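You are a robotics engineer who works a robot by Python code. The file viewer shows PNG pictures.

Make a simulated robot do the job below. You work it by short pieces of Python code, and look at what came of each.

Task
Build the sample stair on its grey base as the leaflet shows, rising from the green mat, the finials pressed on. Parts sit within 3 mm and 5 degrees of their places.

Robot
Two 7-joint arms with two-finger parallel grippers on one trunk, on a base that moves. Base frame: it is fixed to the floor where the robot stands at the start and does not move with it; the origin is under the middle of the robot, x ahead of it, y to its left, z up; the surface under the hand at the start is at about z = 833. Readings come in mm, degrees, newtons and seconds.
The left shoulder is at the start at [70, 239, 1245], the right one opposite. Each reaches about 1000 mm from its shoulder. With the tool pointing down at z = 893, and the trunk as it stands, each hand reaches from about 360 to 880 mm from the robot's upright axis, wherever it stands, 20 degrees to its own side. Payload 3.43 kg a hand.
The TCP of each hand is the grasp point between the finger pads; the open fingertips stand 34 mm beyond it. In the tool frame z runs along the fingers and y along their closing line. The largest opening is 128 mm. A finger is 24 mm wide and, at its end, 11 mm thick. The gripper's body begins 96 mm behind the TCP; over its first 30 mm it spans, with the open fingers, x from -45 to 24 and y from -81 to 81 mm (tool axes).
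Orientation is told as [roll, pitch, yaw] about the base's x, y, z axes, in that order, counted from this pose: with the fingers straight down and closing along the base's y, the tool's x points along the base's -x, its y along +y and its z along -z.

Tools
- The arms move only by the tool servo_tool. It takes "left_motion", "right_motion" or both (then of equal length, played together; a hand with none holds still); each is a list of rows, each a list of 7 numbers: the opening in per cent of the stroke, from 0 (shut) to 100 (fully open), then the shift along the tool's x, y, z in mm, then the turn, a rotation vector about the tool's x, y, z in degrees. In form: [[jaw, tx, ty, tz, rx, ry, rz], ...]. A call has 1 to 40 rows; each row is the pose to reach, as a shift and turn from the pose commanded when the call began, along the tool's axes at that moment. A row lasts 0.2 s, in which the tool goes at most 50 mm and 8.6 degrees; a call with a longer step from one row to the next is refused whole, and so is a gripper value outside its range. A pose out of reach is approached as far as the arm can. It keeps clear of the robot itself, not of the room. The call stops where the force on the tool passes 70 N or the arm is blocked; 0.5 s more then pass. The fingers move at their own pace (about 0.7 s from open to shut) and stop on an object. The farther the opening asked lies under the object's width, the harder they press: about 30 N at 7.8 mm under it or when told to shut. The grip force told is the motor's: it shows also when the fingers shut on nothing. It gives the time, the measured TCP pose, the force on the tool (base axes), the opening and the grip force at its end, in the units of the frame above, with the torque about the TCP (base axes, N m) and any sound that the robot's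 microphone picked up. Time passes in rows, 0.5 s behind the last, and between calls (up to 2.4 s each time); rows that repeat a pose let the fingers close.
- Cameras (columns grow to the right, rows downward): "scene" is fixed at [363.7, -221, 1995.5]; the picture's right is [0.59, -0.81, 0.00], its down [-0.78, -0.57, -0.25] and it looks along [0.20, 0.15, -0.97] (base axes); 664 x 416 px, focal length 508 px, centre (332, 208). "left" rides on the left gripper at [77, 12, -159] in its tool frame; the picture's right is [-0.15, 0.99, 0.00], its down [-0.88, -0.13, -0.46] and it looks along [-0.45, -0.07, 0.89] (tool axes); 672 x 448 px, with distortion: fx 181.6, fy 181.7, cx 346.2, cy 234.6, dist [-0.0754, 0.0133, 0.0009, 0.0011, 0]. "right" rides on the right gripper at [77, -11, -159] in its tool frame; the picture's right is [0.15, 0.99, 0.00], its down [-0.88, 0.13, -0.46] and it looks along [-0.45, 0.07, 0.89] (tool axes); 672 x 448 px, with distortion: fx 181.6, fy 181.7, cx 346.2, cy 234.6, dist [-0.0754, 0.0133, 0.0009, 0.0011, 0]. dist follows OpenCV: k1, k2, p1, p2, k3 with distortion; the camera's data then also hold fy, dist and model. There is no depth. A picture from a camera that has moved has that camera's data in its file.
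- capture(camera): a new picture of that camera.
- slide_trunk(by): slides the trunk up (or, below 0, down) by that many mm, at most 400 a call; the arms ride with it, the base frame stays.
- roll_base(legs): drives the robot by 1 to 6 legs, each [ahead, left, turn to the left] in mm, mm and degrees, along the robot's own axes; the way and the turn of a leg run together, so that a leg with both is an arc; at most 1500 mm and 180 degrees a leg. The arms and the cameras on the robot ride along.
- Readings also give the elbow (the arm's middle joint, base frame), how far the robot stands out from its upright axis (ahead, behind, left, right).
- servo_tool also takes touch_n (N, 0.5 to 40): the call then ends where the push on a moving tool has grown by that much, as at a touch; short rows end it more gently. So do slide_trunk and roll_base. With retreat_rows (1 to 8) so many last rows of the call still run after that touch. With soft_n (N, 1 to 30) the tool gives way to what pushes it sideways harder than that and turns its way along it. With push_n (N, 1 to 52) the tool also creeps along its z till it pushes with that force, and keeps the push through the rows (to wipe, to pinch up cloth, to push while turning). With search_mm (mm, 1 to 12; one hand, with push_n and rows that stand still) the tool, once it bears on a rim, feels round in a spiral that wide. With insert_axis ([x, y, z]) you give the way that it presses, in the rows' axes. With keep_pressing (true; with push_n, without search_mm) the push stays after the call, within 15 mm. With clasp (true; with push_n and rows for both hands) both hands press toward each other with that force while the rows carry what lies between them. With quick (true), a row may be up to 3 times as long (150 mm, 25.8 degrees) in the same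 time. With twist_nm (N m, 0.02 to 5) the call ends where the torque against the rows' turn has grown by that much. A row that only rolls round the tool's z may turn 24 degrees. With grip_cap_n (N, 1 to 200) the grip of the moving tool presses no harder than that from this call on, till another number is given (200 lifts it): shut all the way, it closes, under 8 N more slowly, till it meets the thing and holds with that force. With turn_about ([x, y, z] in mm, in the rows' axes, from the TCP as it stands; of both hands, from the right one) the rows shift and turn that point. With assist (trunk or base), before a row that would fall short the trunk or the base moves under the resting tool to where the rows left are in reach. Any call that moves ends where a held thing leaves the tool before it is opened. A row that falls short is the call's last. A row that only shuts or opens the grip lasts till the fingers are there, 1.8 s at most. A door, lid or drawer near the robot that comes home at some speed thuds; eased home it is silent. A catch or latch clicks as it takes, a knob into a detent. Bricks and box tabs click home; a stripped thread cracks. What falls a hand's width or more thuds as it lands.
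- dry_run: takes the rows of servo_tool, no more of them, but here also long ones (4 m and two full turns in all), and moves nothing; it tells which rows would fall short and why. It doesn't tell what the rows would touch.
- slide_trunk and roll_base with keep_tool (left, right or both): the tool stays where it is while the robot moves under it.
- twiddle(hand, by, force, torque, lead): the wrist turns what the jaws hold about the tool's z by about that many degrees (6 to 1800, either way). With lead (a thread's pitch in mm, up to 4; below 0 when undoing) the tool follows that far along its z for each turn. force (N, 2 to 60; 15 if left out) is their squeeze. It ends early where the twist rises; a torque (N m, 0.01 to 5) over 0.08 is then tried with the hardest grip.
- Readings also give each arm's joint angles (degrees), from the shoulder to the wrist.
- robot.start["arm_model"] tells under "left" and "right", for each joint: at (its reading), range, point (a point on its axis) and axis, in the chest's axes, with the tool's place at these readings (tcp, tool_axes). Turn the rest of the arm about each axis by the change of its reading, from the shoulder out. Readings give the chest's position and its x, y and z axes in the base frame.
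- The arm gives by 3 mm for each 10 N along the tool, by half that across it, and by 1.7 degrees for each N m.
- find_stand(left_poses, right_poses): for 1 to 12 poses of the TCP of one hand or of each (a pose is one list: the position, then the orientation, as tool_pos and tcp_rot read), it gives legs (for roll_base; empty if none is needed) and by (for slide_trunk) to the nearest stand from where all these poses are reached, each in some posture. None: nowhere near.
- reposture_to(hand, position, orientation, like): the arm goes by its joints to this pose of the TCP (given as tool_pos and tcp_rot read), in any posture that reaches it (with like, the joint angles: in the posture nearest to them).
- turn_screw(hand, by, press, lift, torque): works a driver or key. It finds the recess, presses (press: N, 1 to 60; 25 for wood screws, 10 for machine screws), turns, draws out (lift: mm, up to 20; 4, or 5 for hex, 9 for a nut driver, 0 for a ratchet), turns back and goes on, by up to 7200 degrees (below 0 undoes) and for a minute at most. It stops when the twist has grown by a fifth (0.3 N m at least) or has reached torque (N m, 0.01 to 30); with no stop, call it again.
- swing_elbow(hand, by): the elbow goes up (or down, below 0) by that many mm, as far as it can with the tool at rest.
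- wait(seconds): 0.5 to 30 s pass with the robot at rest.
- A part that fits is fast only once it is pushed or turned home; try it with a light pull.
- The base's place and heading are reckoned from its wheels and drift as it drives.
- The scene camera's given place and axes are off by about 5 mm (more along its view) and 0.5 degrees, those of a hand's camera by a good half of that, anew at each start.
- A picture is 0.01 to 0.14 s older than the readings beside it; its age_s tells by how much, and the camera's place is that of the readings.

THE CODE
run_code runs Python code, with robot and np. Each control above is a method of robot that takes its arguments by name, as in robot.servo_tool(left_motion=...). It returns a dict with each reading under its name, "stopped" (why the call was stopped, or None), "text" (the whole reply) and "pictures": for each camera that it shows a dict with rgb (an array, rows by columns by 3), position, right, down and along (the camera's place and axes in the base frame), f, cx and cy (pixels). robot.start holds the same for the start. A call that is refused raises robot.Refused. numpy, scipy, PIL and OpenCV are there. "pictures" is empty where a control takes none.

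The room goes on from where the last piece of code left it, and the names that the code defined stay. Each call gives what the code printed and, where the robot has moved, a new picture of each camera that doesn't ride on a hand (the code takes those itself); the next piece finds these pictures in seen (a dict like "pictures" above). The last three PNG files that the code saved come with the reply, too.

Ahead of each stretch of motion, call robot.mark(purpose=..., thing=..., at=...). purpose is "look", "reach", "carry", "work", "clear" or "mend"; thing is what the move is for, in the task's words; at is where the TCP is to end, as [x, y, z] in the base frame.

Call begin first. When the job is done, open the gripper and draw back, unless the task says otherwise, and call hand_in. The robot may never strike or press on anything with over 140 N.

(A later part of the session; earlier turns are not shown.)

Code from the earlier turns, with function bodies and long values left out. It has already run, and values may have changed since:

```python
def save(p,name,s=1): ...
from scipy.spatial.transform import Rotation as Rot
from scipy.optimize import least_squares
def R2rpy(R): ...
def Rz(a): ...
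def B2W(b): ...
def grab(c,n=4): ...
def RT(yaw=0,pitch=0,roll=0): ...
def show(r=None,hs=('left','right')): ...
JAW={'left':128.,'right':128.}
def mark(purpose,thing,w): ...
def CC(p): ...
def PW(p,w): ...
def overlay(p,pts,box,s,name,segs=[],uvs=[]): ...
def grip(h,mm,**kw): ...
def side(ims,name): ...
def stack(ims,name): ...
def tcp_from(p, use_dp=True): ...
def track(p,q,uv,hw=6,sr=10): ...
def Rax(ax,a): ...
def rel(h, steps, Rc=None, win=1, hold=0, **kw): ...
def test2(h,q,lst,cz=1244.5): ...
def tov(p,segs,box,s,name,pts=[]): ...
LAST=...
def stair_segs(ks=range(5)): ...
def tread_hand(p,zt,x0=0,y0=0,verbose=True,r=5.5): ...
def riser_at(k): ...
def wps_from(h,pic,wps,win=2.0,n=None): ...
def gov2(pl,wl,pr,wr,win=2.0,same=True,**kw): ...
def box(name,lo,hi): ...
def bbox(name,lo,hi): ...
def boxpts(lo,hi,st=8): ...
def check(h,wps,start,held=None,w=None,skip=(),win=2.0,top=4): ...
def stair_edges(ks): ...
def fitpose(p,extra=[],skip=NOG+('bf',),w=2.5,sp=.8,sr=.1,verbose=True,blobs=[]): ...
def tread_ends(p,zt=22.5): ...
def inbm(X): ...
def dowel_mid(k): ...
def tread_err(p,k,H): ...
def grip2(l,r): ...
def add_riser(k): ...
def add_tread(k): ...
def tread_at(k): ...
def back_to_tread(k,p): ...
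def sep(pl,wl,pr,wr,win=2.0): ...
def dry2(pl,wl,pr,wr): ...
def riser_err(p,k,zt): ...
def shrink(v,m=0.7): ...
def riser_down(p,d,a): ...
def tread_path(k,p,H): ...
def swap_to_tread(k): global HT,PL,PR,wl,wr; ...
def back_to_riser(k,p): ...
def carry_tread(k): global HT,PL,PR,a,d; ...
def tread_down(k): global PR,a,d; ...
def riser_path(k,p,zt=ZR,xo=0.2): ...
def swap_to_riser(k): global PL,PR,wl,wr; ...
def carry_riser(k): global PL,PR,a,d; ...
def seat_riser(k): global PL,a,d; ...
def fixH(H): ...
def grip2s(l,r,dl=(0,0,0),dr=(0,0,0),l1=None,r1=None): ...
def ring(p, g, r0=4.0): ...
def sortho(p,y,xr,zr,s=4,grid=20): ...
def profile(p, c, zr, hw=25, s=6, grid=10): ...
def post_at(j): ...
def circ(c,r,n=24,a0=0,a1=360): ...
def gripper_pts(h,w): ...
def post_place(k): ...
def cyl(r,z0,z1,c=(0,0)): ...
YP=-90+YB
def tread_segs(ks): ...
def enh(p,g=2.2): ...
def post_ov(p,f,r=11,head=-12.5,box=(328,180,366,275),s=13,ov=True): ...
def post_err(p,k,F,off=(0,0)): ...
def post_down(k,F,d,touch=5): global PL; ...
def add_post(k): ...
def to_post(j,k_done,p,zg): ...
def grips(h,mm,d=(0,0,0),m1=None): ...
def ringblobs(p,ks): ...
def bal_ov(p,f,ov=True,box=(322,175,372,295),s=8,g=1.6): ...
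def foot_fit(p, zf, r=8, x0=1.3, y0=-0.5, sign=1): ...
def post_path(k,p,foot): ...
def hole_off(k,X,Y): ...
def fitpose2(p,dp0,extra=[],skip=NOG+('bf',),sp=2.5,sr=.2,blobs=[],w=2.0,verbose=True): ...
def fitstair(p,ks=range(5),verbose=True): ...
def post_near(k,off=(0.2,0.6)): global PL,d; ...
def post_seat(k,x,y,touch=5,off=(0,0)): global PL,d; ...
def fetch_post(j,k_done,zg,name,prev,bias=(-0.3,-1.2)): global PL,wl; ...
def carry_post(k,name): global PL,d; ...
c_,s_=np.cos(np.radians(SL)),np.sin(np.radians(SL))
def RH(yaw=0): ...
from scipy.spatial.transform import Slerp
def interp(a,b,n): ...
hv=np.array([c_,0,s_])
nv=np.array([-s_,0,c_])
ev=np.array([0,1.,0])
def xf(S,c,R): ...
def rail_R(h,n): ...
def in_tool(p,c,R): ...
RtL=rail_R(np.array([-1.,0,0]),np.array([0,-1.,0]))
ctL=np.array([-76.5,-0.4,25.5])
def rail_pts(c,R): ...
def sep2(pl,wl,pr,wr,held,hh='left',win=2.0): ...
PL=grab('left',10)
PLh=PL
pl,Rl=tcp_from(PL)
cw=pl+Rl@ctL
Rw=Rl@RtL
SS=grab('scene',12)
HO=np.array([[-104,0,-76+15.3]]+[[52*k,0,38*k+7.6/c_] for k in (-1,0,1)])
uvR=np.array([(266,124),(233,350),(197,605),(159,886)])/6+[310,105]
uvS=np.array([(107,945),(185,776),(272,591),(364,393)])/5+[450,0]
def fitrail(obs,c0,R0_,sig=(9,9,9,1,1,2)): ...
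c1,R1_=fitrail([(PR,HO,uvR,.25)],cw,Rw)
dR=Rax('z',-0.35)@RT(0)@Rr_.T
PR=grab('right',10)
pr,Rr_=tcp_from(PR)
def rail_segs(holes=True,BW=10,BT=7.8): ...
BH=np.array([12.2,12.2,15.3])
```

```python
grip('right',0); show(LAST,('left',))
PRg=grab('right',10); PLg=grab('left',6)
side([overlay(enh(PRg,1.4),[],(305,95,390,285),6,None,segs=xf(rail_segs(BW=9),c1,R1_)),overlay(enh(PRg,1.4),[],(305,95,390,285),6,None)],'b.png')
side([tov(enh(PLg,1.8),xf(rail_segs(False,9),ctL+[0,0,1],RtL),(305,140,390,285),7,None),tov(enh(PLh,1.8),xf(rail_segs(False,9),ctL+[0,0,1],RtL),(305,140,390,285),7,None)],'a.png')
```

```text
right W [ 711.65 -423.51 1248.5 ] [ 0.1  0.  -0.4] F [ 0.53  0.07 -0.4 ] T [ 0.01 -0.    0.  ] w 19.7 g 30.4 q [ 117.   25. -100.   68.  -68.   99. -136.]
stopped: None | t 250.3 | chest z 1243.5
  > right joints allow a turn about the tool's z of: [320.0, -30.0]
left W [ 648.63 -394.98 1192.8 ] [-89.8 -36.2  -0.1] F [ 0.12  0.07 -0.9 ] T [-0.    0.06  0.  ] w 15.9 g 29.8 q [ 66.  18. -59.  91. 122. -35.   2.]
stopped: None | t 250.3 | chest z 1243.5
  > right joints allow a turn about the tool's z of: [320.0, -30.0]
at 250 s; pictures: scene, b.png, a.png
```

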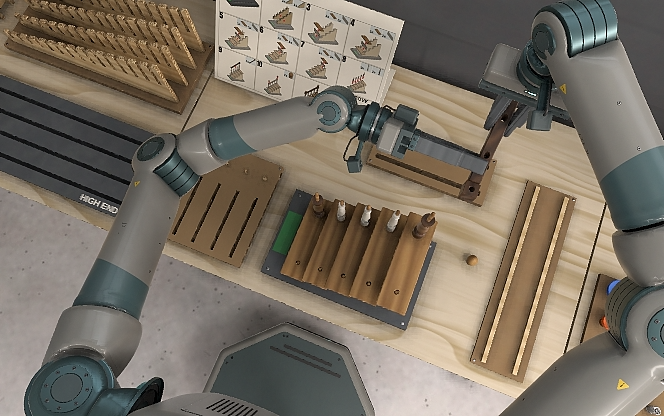

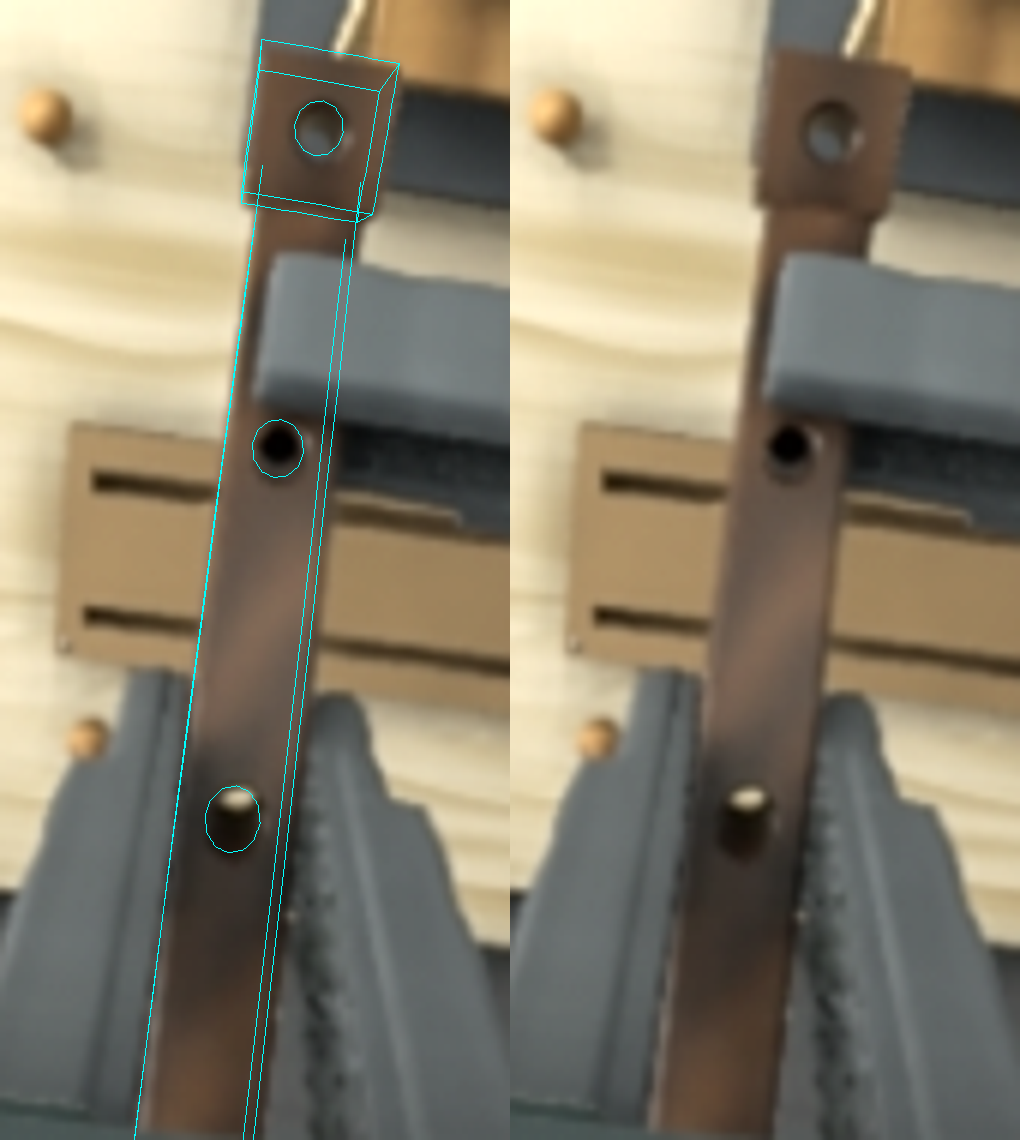

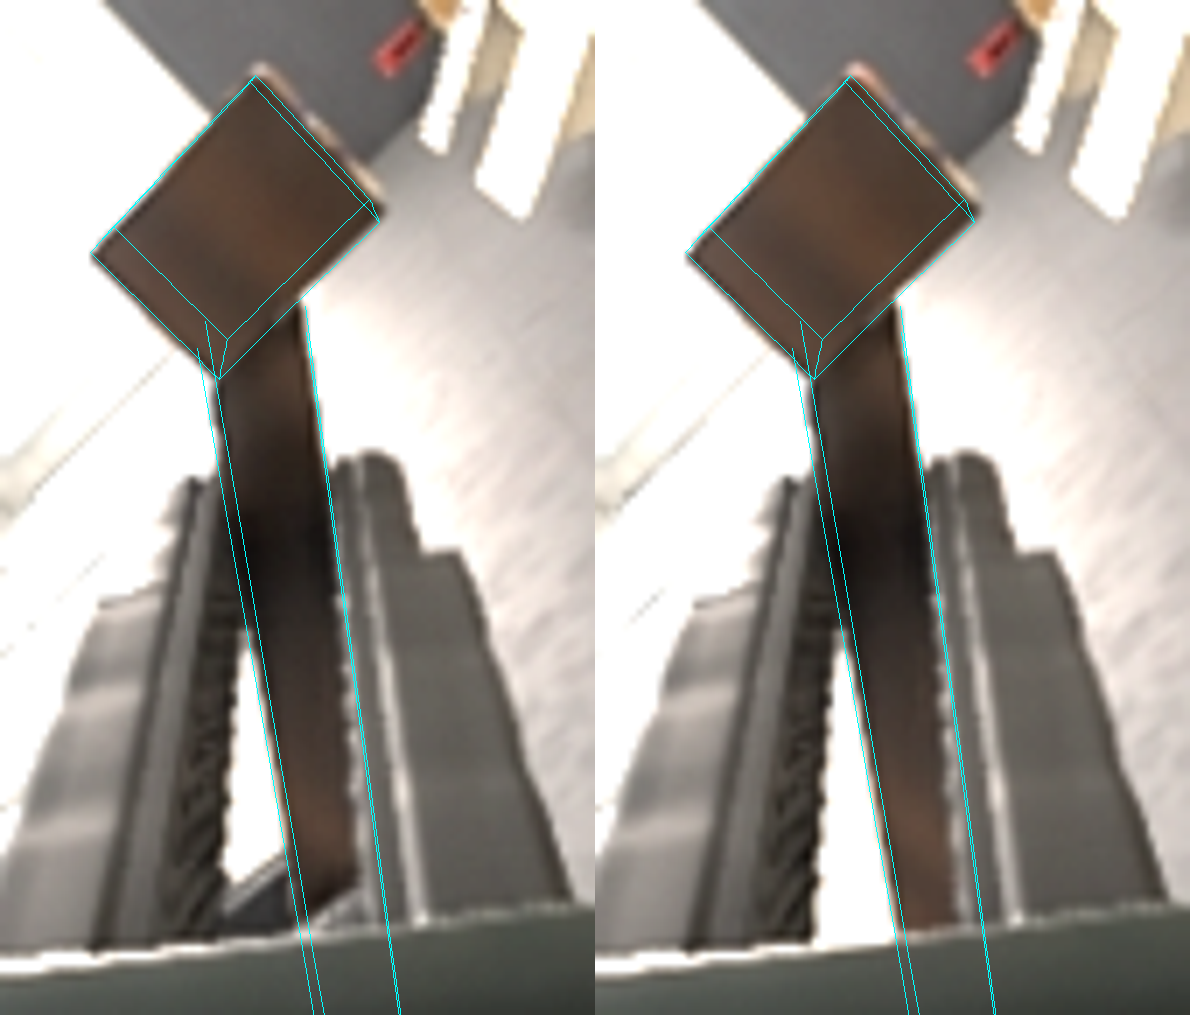

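```python
pr,Rr_=tcp_from(PRg); pl,Rl=tcp_from(PLg)
uvR=np.array([(320,131),(277,449),(233,822)])/6+[305,95]
Rw=(Rl@RtL)
c1,R1_=fitrail([(PRg,HO[:3],uvR,.25)],c1,Rax('z',-.35)@Rw,sig=(3,3,1.2,.3,.25,.5))
ctR=Rr_.T@(c1-pr); RtR=Rr_.T@R1_; print(ctR,np.degrees(Rot.from_matrix(RT(0)@RtR).as_rotvec()))
HELD=rail_pts(ctR,RtR)
RF=Rz(YP); CF=post_place(2)+[-0.3,0.7,125]
def tool_for(c,R): Rt=R@RtR.T; return c-Rt@ctR,Rt
g,Rg=tool_for(CF+[0,0,54],RF); print(g,R2rpy(Rg))
Sr=Slerp([0,1],Rot.from_matrix([Rr_,Rg]))
RV=np.c_[[0,0,-1],[1,0,0],[0,-1,0]].astype(float); print(np.linalg.det(RV))
wl=[(pl+[0,55,0],None,38,20),(pl+[18,150,-5],None,38,42),([680,-110,1170],RV,38,25),([680,-110,1170.01],RV,38,.001)]
wr=[(pr+[0,0,.01],None,0,.0025),([670,-365,1250],Sr(.5).as_matrix(),0,30),([590,-290,1225],Rg,0,30),(g+[0,0,36],None,0,25),(g,None,0,14)]
JAW['left']=38
print(len(wps_from('left',PLg,wl)),len(wps_from('right',PRg,wr)))
check('right',wr,tcp_from(PRg),HELD,w=20,top=8); check('left',wl,tcp_from(PLg),top=6)
sep2(PLg,wl,PRg,wr,HELD,'right'); dry2(PLg,wl,PRg,wr); JAW['left']=0
test2('left',LAST['left_joint angles'],[(pl+[0,55,0],Rl),(pl+[18,150,-5],Rl),([680,-110,1170],RV)]); test2('right',LAST['right_joint angles'],[(w[0],Rr_ if i==0 else (w[1] if w[1] is not None else Rg)) for i,w in enumerate(wr)]);
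```

```text
rail [ 711.06 -424.69 1241.34] rot [-0.   -0.08 -0.06] res [-0.4 -0.6  0.7  1.1 -0.3 -0.5] sd [0.25 0.22 0.67 0.28 0.22 0.25]
[ 0.41 -1.65  7.49] [-0.15  0.06  0.08]
[ 538.05 -273.   1153.96] [  0.15  -0.06 -89.73]
1.0
24 23
23 rows; [(7.7, 23.0, ('held', 'pin0')), (7.7, 23.0, ('held', 'pin4')), (18.2, 23.0, ('hand', 'pin2')), (25.9, 23.0, ('held', 'pin1')), (25.9, 23.0, ('held', 'pin2')), (26.0, 23.0, ('held', 'pin3')), (29.9, 8.0, ('held', 'post4')), (33.1, 23.0, ('hand', 'vase3'))]
24 rows; [(13.8, 9.5, ('hand', 'leaflet')), (50.6, 0.0, ('hand', 'pin2')), (58.9, 0.0, ('hand', 'vase2')), (65.7, 2.25, ('hand', 'pin1')), (77.2, 0.25, ('hand', 'pin4')), (78.5, 2.5, ('hand', 'pin0'))]
hands [ 41.  42.  45.  59.  85. 109. 124. 133. 143. 154. 165. 175. 177. 170. 160. 151. 143. 138. 138. 141. 143. 139. 134. 132.]
held-other [  8.  11.  29.  56.  90. 115. 121. 120. 117. 115. 113. 113. 108.  96.  82.  70.  63.  69.  85. 100. 109. 116. 120. 122.]
24 every row is in reach
[ 649.65 -338.89 1192.78] [ 63.  24. -56.  92. 126. -40.  -0.] 0.0 elbow [ 448.  144. 1081.]
[ 667.65 -243.89 1187.78] [ 60.  31. -49.  90. 132. -49.  -6.] 0.0 elbow [ 421.  194. 1075.]
[680, -110, 1170] [ 52.  35. -32.  83. 132. -69. -63.] 0.0 elbow [ 382.  228. 1046.]
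[ 711.48 -423.08 1248.85] [ 116.   24. -101.   66.  -68.   99. -137.] 0.0 elbow [ 447. -624. 1417.]
[670, -365, 1250] [ 121.   21. -106.   75.  -61.   93.  -84.] 0.0 elbow [ 437. -608. 1449.]
[590, -290, 1225] [ 129.   17. -114.   91.  -53.   81.  -27.] 0.0 elbow [ 415. -577. 1497.]
[ 538.05 -273.   1189.96] [ 129.   17. -114.  102.  -54.   74.  -18.] 0.0 elbow [ 411. -577. 1502.]
[ 538.05 -273.   1153.96] [ 127.   16. -116.  105.  -57.   70.  -16.] 0.0 elbow [ 422. -575. 1488.]
at 250 s; pictures: scene
```

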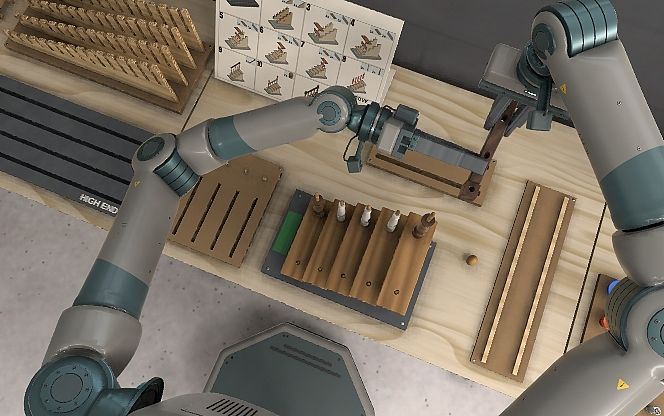

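```python
mark('carry','handrail',g); grip('left',38)
PRo=grab('right',8); print('shift on release',track(PRg,PRo,(358,117),5,4))
wr[-1]=(g+[0,0,2],None,0,14)
r=gov2(PLg,wl,PRg,wr); print(B2W(r['left_elbow']),B2W(r['right_elbow']))
PL=grab('left',10); PR=grab('right',10); SS=grab('scene',8)
print('shift',track(PRg,PR,(351,169),5,4))
save(PL,'a.png',2); save(PR,'b.png',2)
```

```text
left W [ 647.25 -394.32 1193.5 ] [-89.7 -36.   -0.2] F [ 0.1  -0.02 -0.5 ] T [ 0.   -0.03 -0.01] w 37.8 g 0.0 q [ 66.  18. -59.  91. 122. -35.   3.]
stopped: None | t 250.9 | chest z 1243.5
  > left joints allow a turn about the tool's z of: [180.0, -200.0]
shift on release (array([0., 0.]), 0.9849433302879333)
left W [ 680.05 -111.42 1171.4 ] [171.2 -89.9  98.8] F [-0.56 -0.58  0.2 ] T [-0.03 -0.    0.03] w 37.8 g 0.0 q [ 52.  35. -32.  85. 131. -68. -62.]
right W [ 537.8  -272.04 1156.9 ] [  0.2  -0.1 -89.8] F [ 0.22 -0.78 -1.2 ] T [ 0.01  0.03 -0.01] w 19.7 g 29.9 q [ 126.   18. -113.  106.  -59.   73.  -14.]
stopped: None | t 256.8 | chest z 1243.1
  > left joints allow a turn about the tool's z of: [120.0, -250.0]
  > right joints allow a turn about the tool's z of: [210.0, -170.0]
[ 382.69  227.89 1043.2 ] [ 426.4  -585.08 1482.  ]
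shift (array([-4. , -0.6]), 0.42065197229385376)
at 257 s; pictures: scene, a.png, b.png
```

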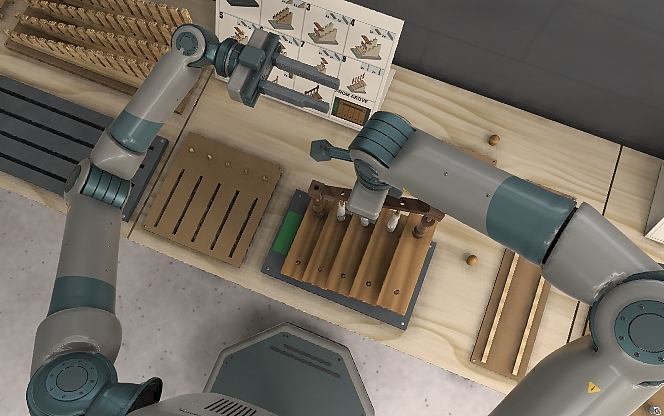

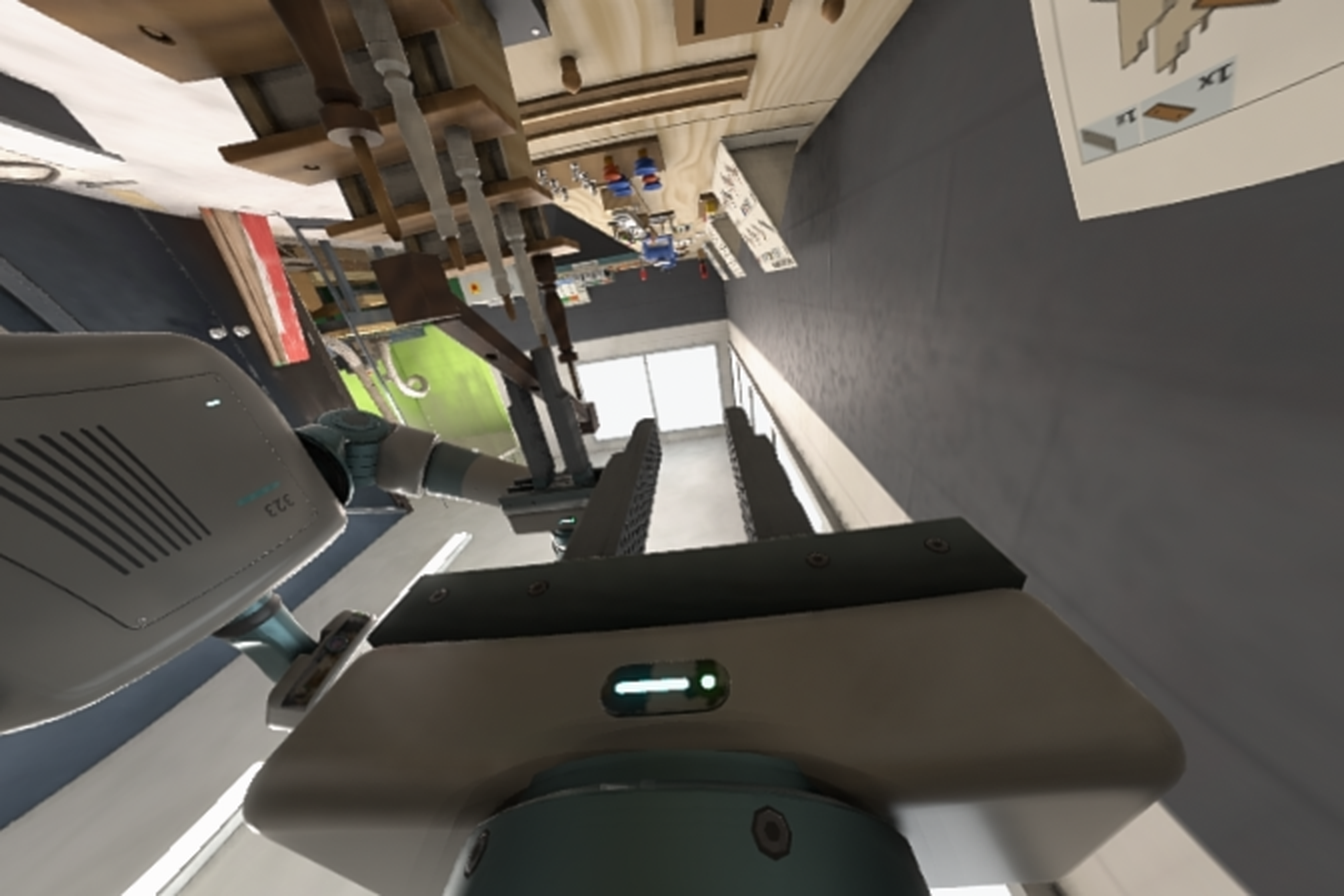

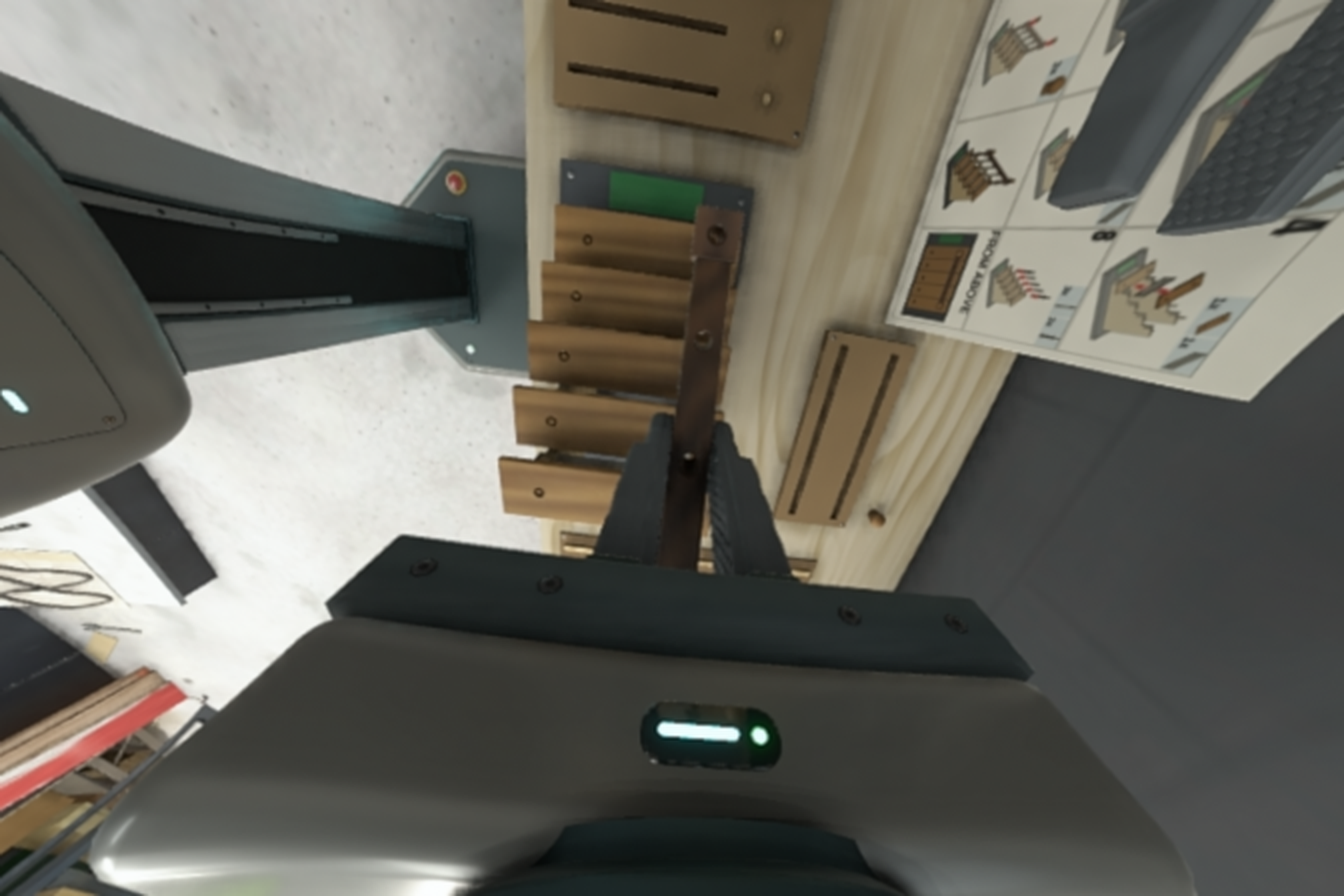

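```python
fitstair(PR); ringblobs(PR,range(5)); pr,Rr_=tcp_from(PR); cw=pr+Rr_@ctR; Rw=Rr_@RtR; print(cw,cw-CF,np.degrees(Rot.from_matrix(Rw@RF.T).as_rotvec()))
def post_segs(off=(-0.3,0.7)):
    S=[]
    for k in range(5):
        c=post_place(k)+[off[0],off[1],0]; L_=155 if k in (0,4) else 135
        S+=[(c+[0,0,110],c+[0,0,L_])]+circ(c+[0,0,110],11 if k in (0,4) else 6,16)+circ(c+[0,0,L_-5],3.5,8)
    return S
side([overlay(enh(PR,1.7),[],(325,95,385,245),7,None,segs=xf(rail_segs(),cw,Rw)),overlay(enh(PR,1.7),[],(325,95,385,245),7,None)],'a.png')
def flip(im): return im.rotate(180)
stack([flip(overlay(enh(PL,2),[],(150,40,320,230),5,None,segs=xf(rail_segs(False),cw,Rw)+post_segs())),],'b.png')
flip(overlay(enh(PL,2),[],(150,40,320,230),6,None)).save('c.png')
```

```text
dp [-0.48  0.59 -0.91 -0.06  0.1   0.  ] n 36 med 0.13 TCP [ 536.75 -272.22 1157.84] [  0.38  -0.14 -89.84]
ring 0 [-0.15  1.05]
ring 1 [ 0.6 -0.3]
ring 2 [ 0.6 -0. ]
ring 3 [-0.15  0.6 ]
ring 4 [ 0.15 -0.15]
[ 535.15 -271.83 1150.34] [-1.27  0.77 57.88] [-0.08 -0.23 -0.11]
at 257 s; pictures: a.png, b.png, c.png
```

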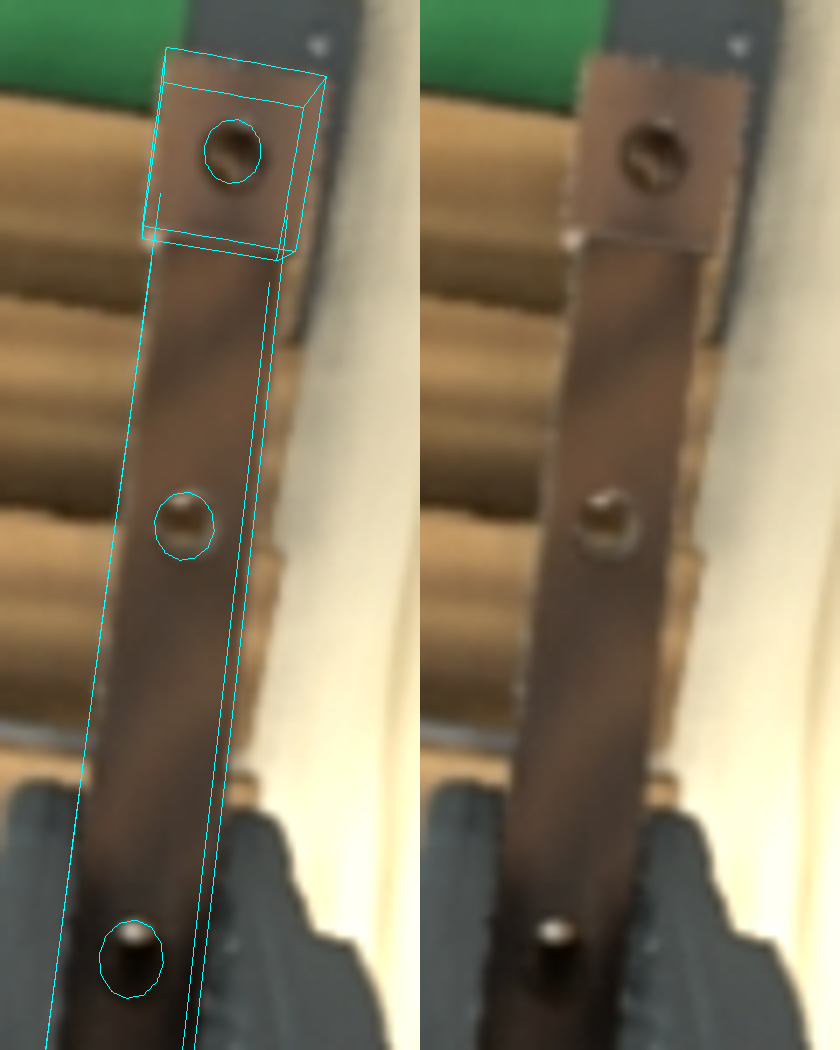

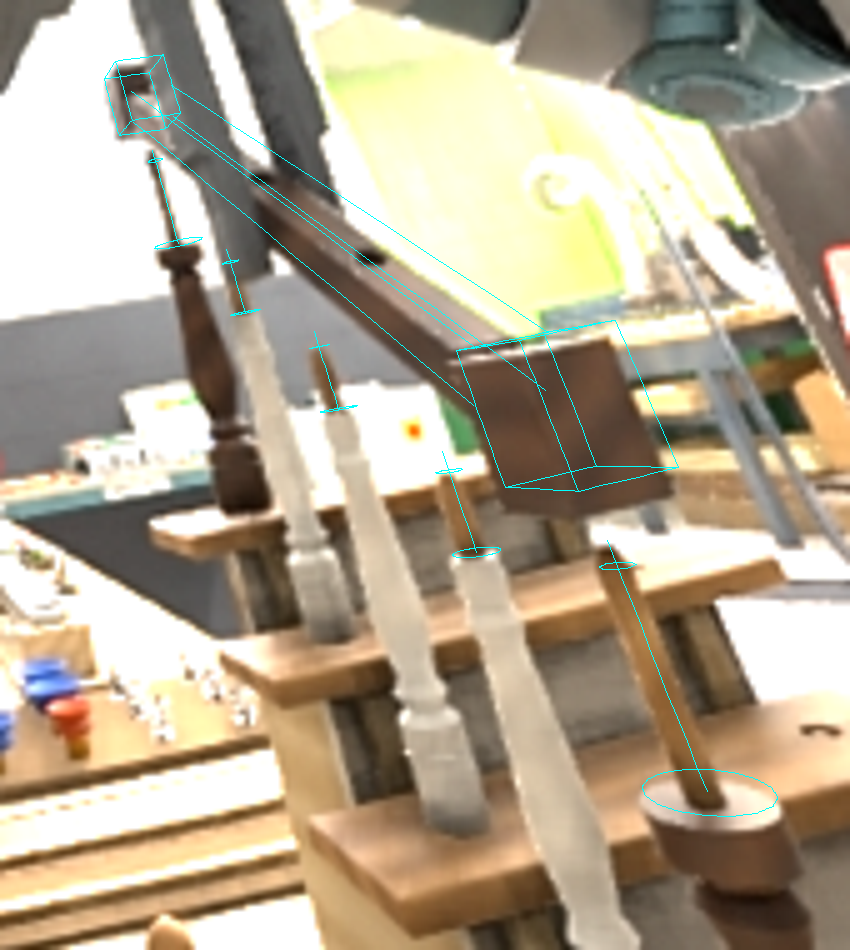

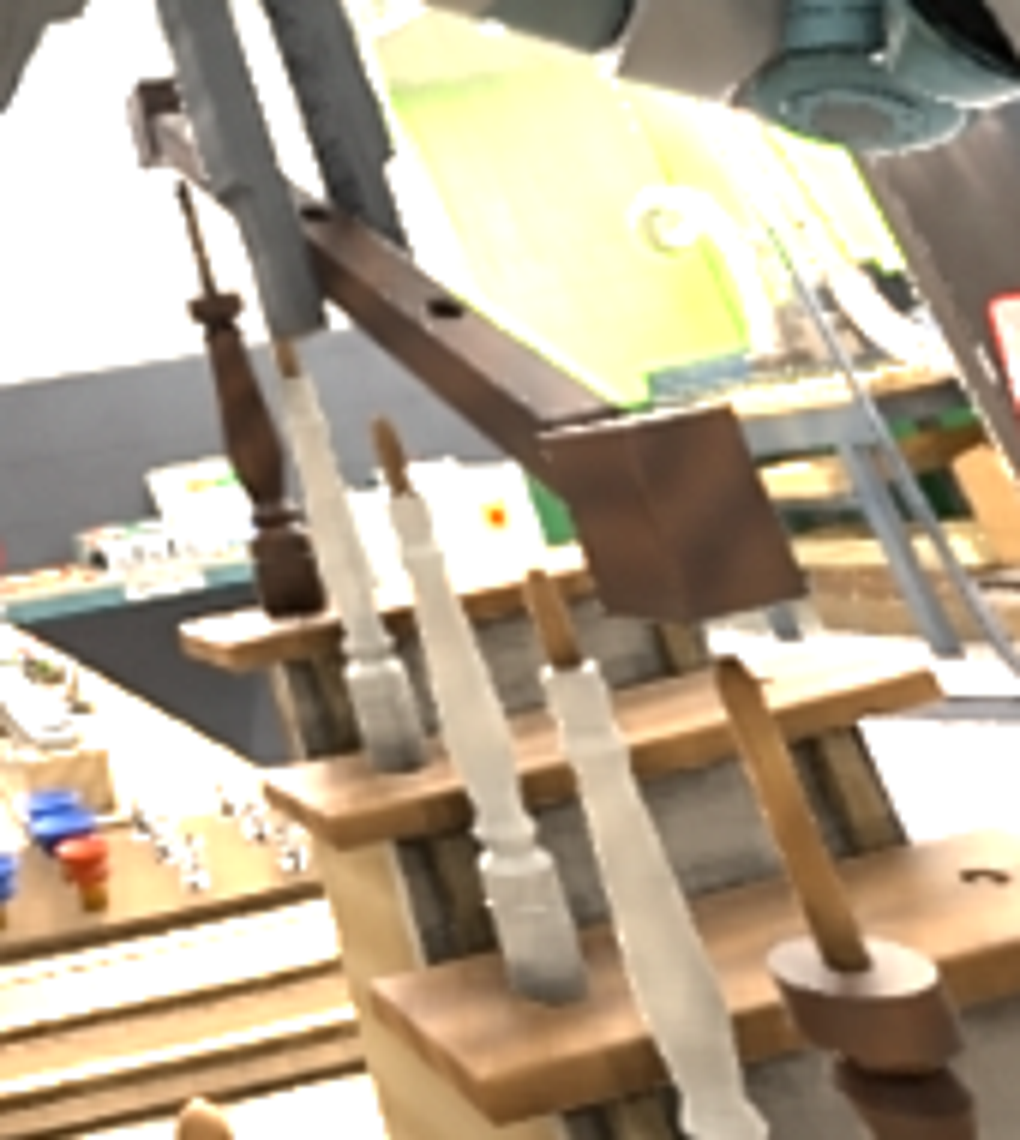

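```python
PL=grab('left',20); SS=grab('scene',20)
def fcrop(p,box,s,g=1.0,segs=[]): return overlay(enh(p,g),[],box,s,None,segs=segs).rotate(180)
side([fcrop(PL,(272,165,306,222),16,1.15),fcrop(PL,(172,55,232,170),8,2.2)],'a.png')
side([overlay(enh(SS,1.5),[],(300,175,350,230),10,None),overlay(enh(SS,1.5),[],(400,190,455,245),10,None)],'b.png')
side([overlay(enh(SS,1.5),[],(300,175,350,230),10,None,segs=xf(rail_segs(),cw,Rw)+post_segs()),overlay(enh(SS,1.5),[],(400,190,455,245),10,None,segs=xf(rail_segs(),cw,Rw)+post_segs())],'c.png')
```

```text
at 257 s; pictures: a.png, b.png, c.png
```

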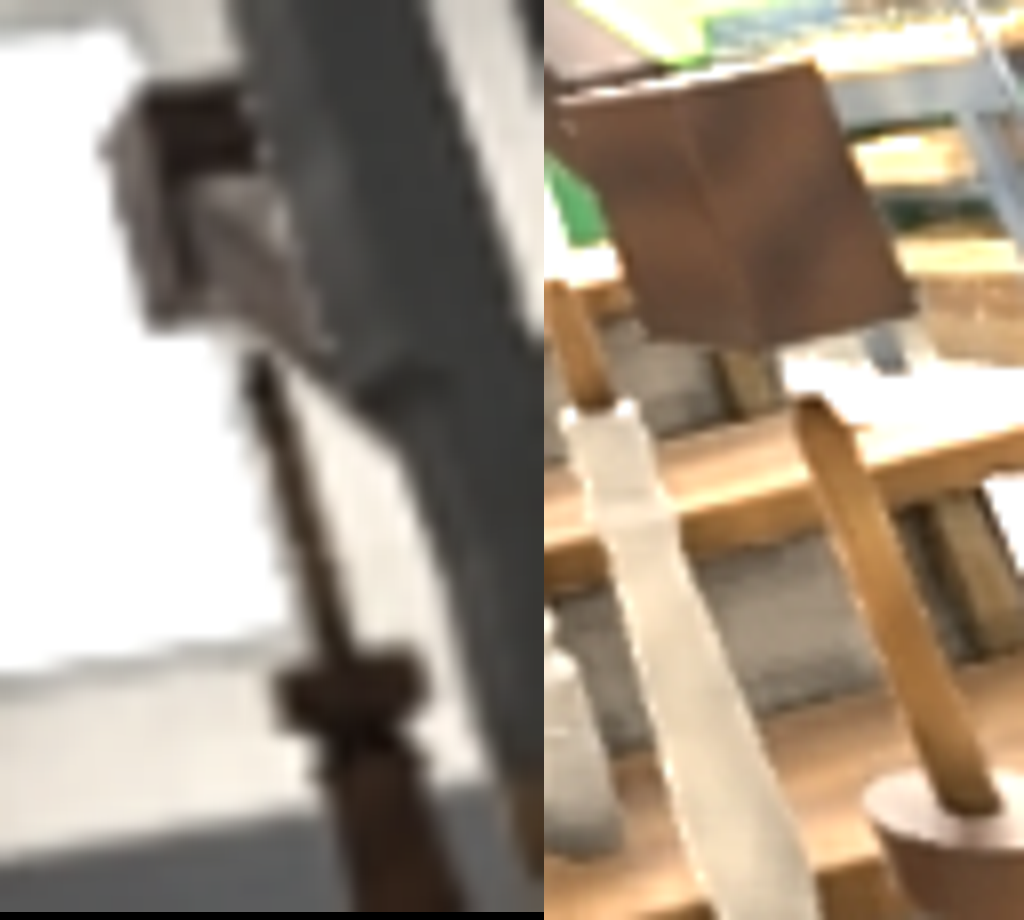

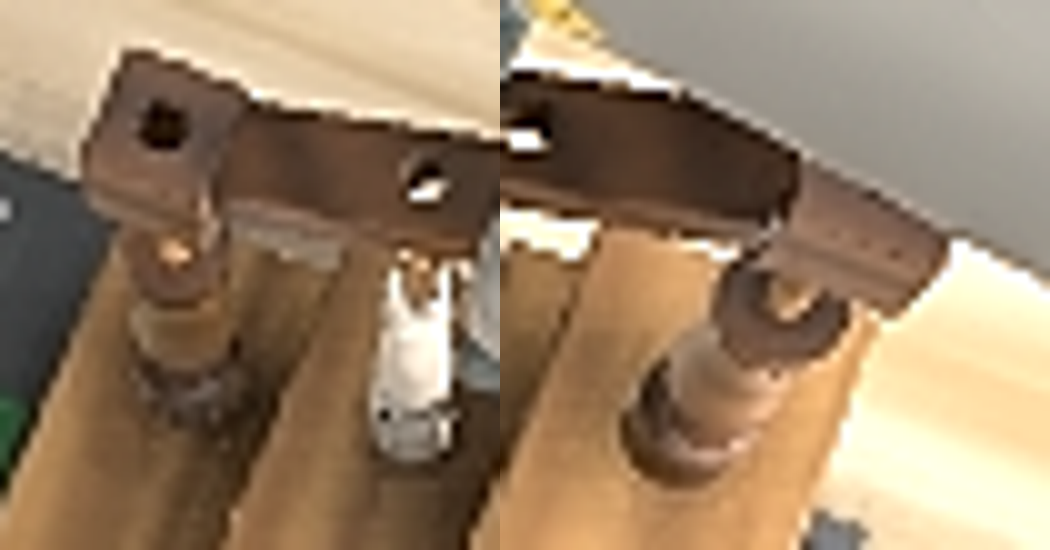

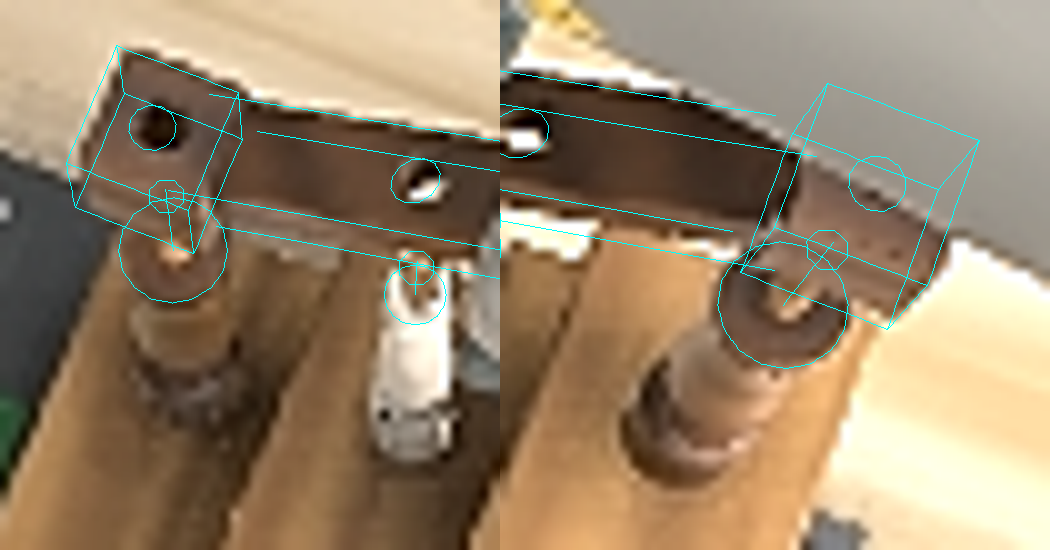

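```python
def fl(box,s,X,Y,x0=0): return np.array([box[0]+((box[2]-box[0])*s-(X-x0))/s, box[1]+((box[3]-box[1])*s-Y)/s])
b1=(272,165,306,222); b2=(172,55,232,170); b3=(150,40,320,230)
def pp(k,z): return post_place(k)+[-0.3,0.7,z]
# rail frame at RF: X=-y(W), Y=+x(W)
def corner(s,xw,yw,zw): return s*np.array([104,0,76.])+np.array([-yw*12,xw*12,zw*15.])
statL=[(pp(4,110),fl(b1,16,343,664),.5),(pp(0,110),fl(b2,8,971,805,544),.3),(pp(1,110),fl(b2,8,597,408,544),.4),(pp(2,110),fl(b3,6,403,495),.4),(pp(3,110),fl(b3,6,292,377),.5)]
tipL=[(0,fl(b2,8,808,398,544),.3),(4,fl(b1,16,258,355),.5)]
railL=[(corner(-1,1,1,1),fl(b2,8,685,93,544),.5),(corner(-1,-1,1,1),fl(b2,8,810,60,544),.3),(corner(-1,-1,1,-1),fl(b2,8,917,313,544),.3),(corner(-1,1,1,-1),fl(b2,8,760,352,544),.4),(corner(-1,1,-1,-1),fl(b2,8,648,342,544),.3),(corner(-1,1,-1,1),fl(b2,8,558,104,544),.5),
       (corner(1,1,1,1),fl(b1,16,142,88),.5),(corner(1,1,-1,-1),fl(b1,16,150,334),.5),(HO[1],fl(b3,6,446,308),.4),(HO[2],fl(b3,6,314,213),.5)]
statS=[(pp(0,110),np.array([300+17.3,175+25.0]),.25),(pp(4,110),np.array([400+28.5,190+30.4]),.25)]
railS=[(HO[0],np.array([300+16.3,175+12.4]),.2),(HO[1],np.array([300+42.7,175+18.0]),.25),(HO[3],np.array([400+2.6,190+13.3]),.3),(corner(1,-1,-1,-1),np.array([400+38.7,190+32.0]),.4)]
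railR=[(HO[i],np.array(q)/7+[325,95],.3) for i,q in enumerate([(233,157),(186,523),(132,958)])]
dR0=PR['dp'].copy()
def bundle(x,ret=False):
    L=dict(PL); L['dp']=x[:6]; S=dict(SS); S['dp']=x[6:12]; R=dict(PR); R['dp']=dR0+x[12:18]
    Rm=Rot.from_rotvec(np.radians(x[21:24])).as_matrix()@RF; c=CF+x[18:21]+[0,0,55]; r=[]
    for X,uv,s in statL: r+=list((PW(L,X)-uv)/s)
    for i,(k,uv,s) in enumerate(tipL): r+=list((PW(L,pp(k,155+x[24])+[x[25+2*i],x[26+2*i],0])-uv)/s)
    for X,uv,s in statS: r+=list((PW(S,X)-uv)/s)
    for cam,obs in ((L,railL),(S,railS),(R,railR)):
        for X,uv,s in obs: r+=list((PW(cam,c+Rm@X)-uv)/s)
    pri=np.r_[x[:6]/[2.5,2.5,2.5,.3,.3,.3],x[6:12]/[2,2,2,.08,.08,.08],x[12:18]/[.7,.7,1.2,.1,.1,.1],(x[21:24]-[-.08,-.23,-.11])/[.5,.5,.5],x[24]/2,x[25:29]/.4]
    return np.r_[r,pri]
s=least_squares(bundle,np.zeros(29),loss='soft_l1'); x=s.x; cov=np.linalg.inv(s.jac.T@s.jac); sd=np.sqrt(np.diag(cov))
print('L',x[:6],'S',x[6:12],'R',x[12:18]); print('rail',x[18:21],x[21:24],'sd',sd[18:24],'tip',x[24:]); print(np.round(s.fun[:52],1))
Rm=Rot.from_rotvec(np.radians(x[21:24])).as_matrix()@RF; c=CF+x[18:21]+[0,0,55]
for k,sg in ((0,-1),(4,1)): print('hole mouth - tip',k,c+Rm@(sg*np.array([104,0,76.])+[0,0,-15])-pp(k,155+x[24]))
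PL['dp']=x[:6]; SS['dp']=x[6:12]; DPL=x[:6].copy(); DPS=x[6:12].copy(); PL0=PL; cB,RB=c,Rm
fcrop(PL,(150,40,320,230),6,1.6,segs=xf(rail_segs(False),c,Rm)+post_segs()).save('a.png')
```

```text
L [-2.69 -0.13  2.1   0.02  0.13 -0.05] S [-0.46  0.27 -0.5  -0.    0.   -0.01] R [ 0.92 -0.24  1.58  0.01  0.04  0.02]
rail [ 0.04  0.12 -0.32] [-0.17 -0.15 -0.28] sd [0.41 0.41 0.63 0.22 0.41 0.3 ] tip [-0.22  0.16 -0.1  -0.01  0.01]
[ 0.4  1.2  0.1  0.1 -0.6 -1.5 -0.1  0.1  0.2 -0.1 -0.3  0.2  0.  -0.2  1.  -0.4  0.1 -0.2  5.  -2.1 -3.6 -3.8 -0.8  2.8  0.9  2.3  2.6  3.6 -1.6 -2.7  0.4
 -0.4  0.1  1.   0.7 -1.  -0.3 -0.7 -0.2  0.9 -1.1 -0.4 -0.3 -0.5  1.   1.2  0.4 -0.1 -0.2  1.8  0.3 -1.5]
hole mouth - tip 0 [ 0.78 -0.15  9.6 ]
hole mouth - tip 4 [-0.62  0.29 10.2 ]
at 257 s; pictures: a.png
```

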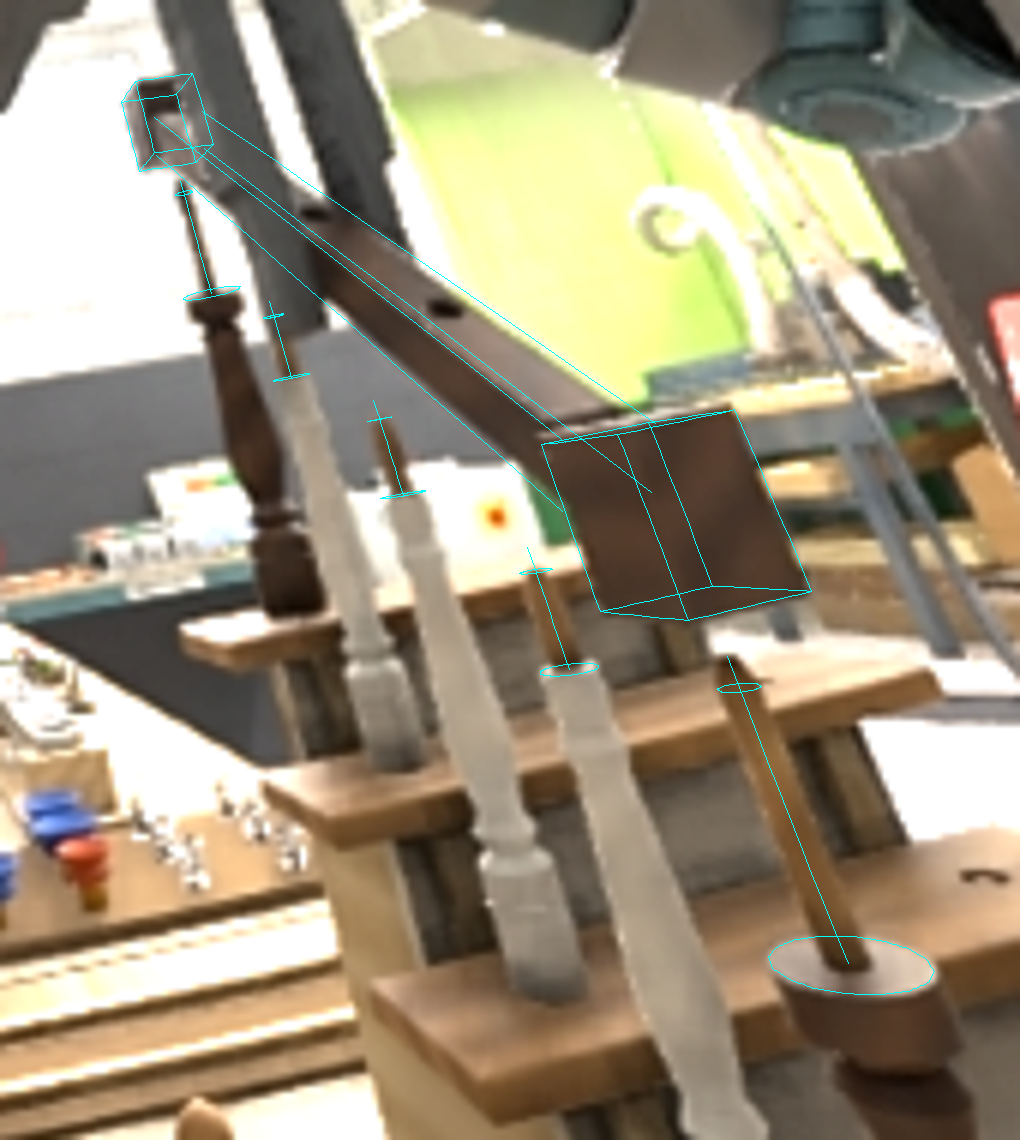

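```python
mark('carry','handrail',CF+[0,0,7.5])
dR=Rax('z',0.3)
rel('right',[((0,0,-7),dR,0,3.0),((0,0,-17),dR,0,1.5),((0,0,-25),dR,0,3)],Rc=tcp_from(PR)[1],touch_n=3)
PRp=PR; PR=grab('right',8); fitstair(PR); PL=grab('left',10)
def lfix(p):
    for k in ('position','right','down','along'): p[k]=PL0[k]
    p['dp']=DPL; return p
lfix(PL)
def rail_now(): 
    a,A=tcp_from(PRp); b,B=tcp_from(PR); D=B@A.T; return b+D@(cB-a),D@RB
c,Rm=rail_now(); print(c-CF,np.degrees(Rot.from_matrix(Rm@RF.T).as_rotvec()),'shift in hand',track(PRp,PR,(358,122),6,4))
side([fcrop(PL,(150,30,320,220),4,1.6,segs=xf(rail_segs(False),c,Rm)+post_segs()),fcrop(PL,(150,30,320,220),4,1.6)],'a.png')
side([overlay(enh(PR,1.7),[],(325,95,385,245),6,None),overlay(enh(PRp,1.7),[],(325,95,385,245),6,None)],'b.png')
```

```text
right W [ 538.33 -273.62 1132.  ] [  0.2  -0.1 -89.4] F [ 0.24  0.56 -0.8 ] T [ 0.    0.01 -0.05] w 19.7 g 30.0 q [ 124.   18. -114.  107.  -62.   71.  -13.]
stopped: None | t 259.8 | chest z 1243.1
  > right joints allow a turn about the tool's z of: [210.0, -170.0]
dp [-1.18  0.37 -0.38  0.1   0.06  0.13] n 38 med 0.08 TCP [ 537.05 -273.52 1132.45] [  0.29  -0.14 -89.29]
[ 0.33 -1.19 29.29] [-0.16 -0.06  0.27] shift in hand (array([-0.2, -0.8]), 0.6420227289199829)
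at 260 s; pictures: scene, a.png, b.png
```

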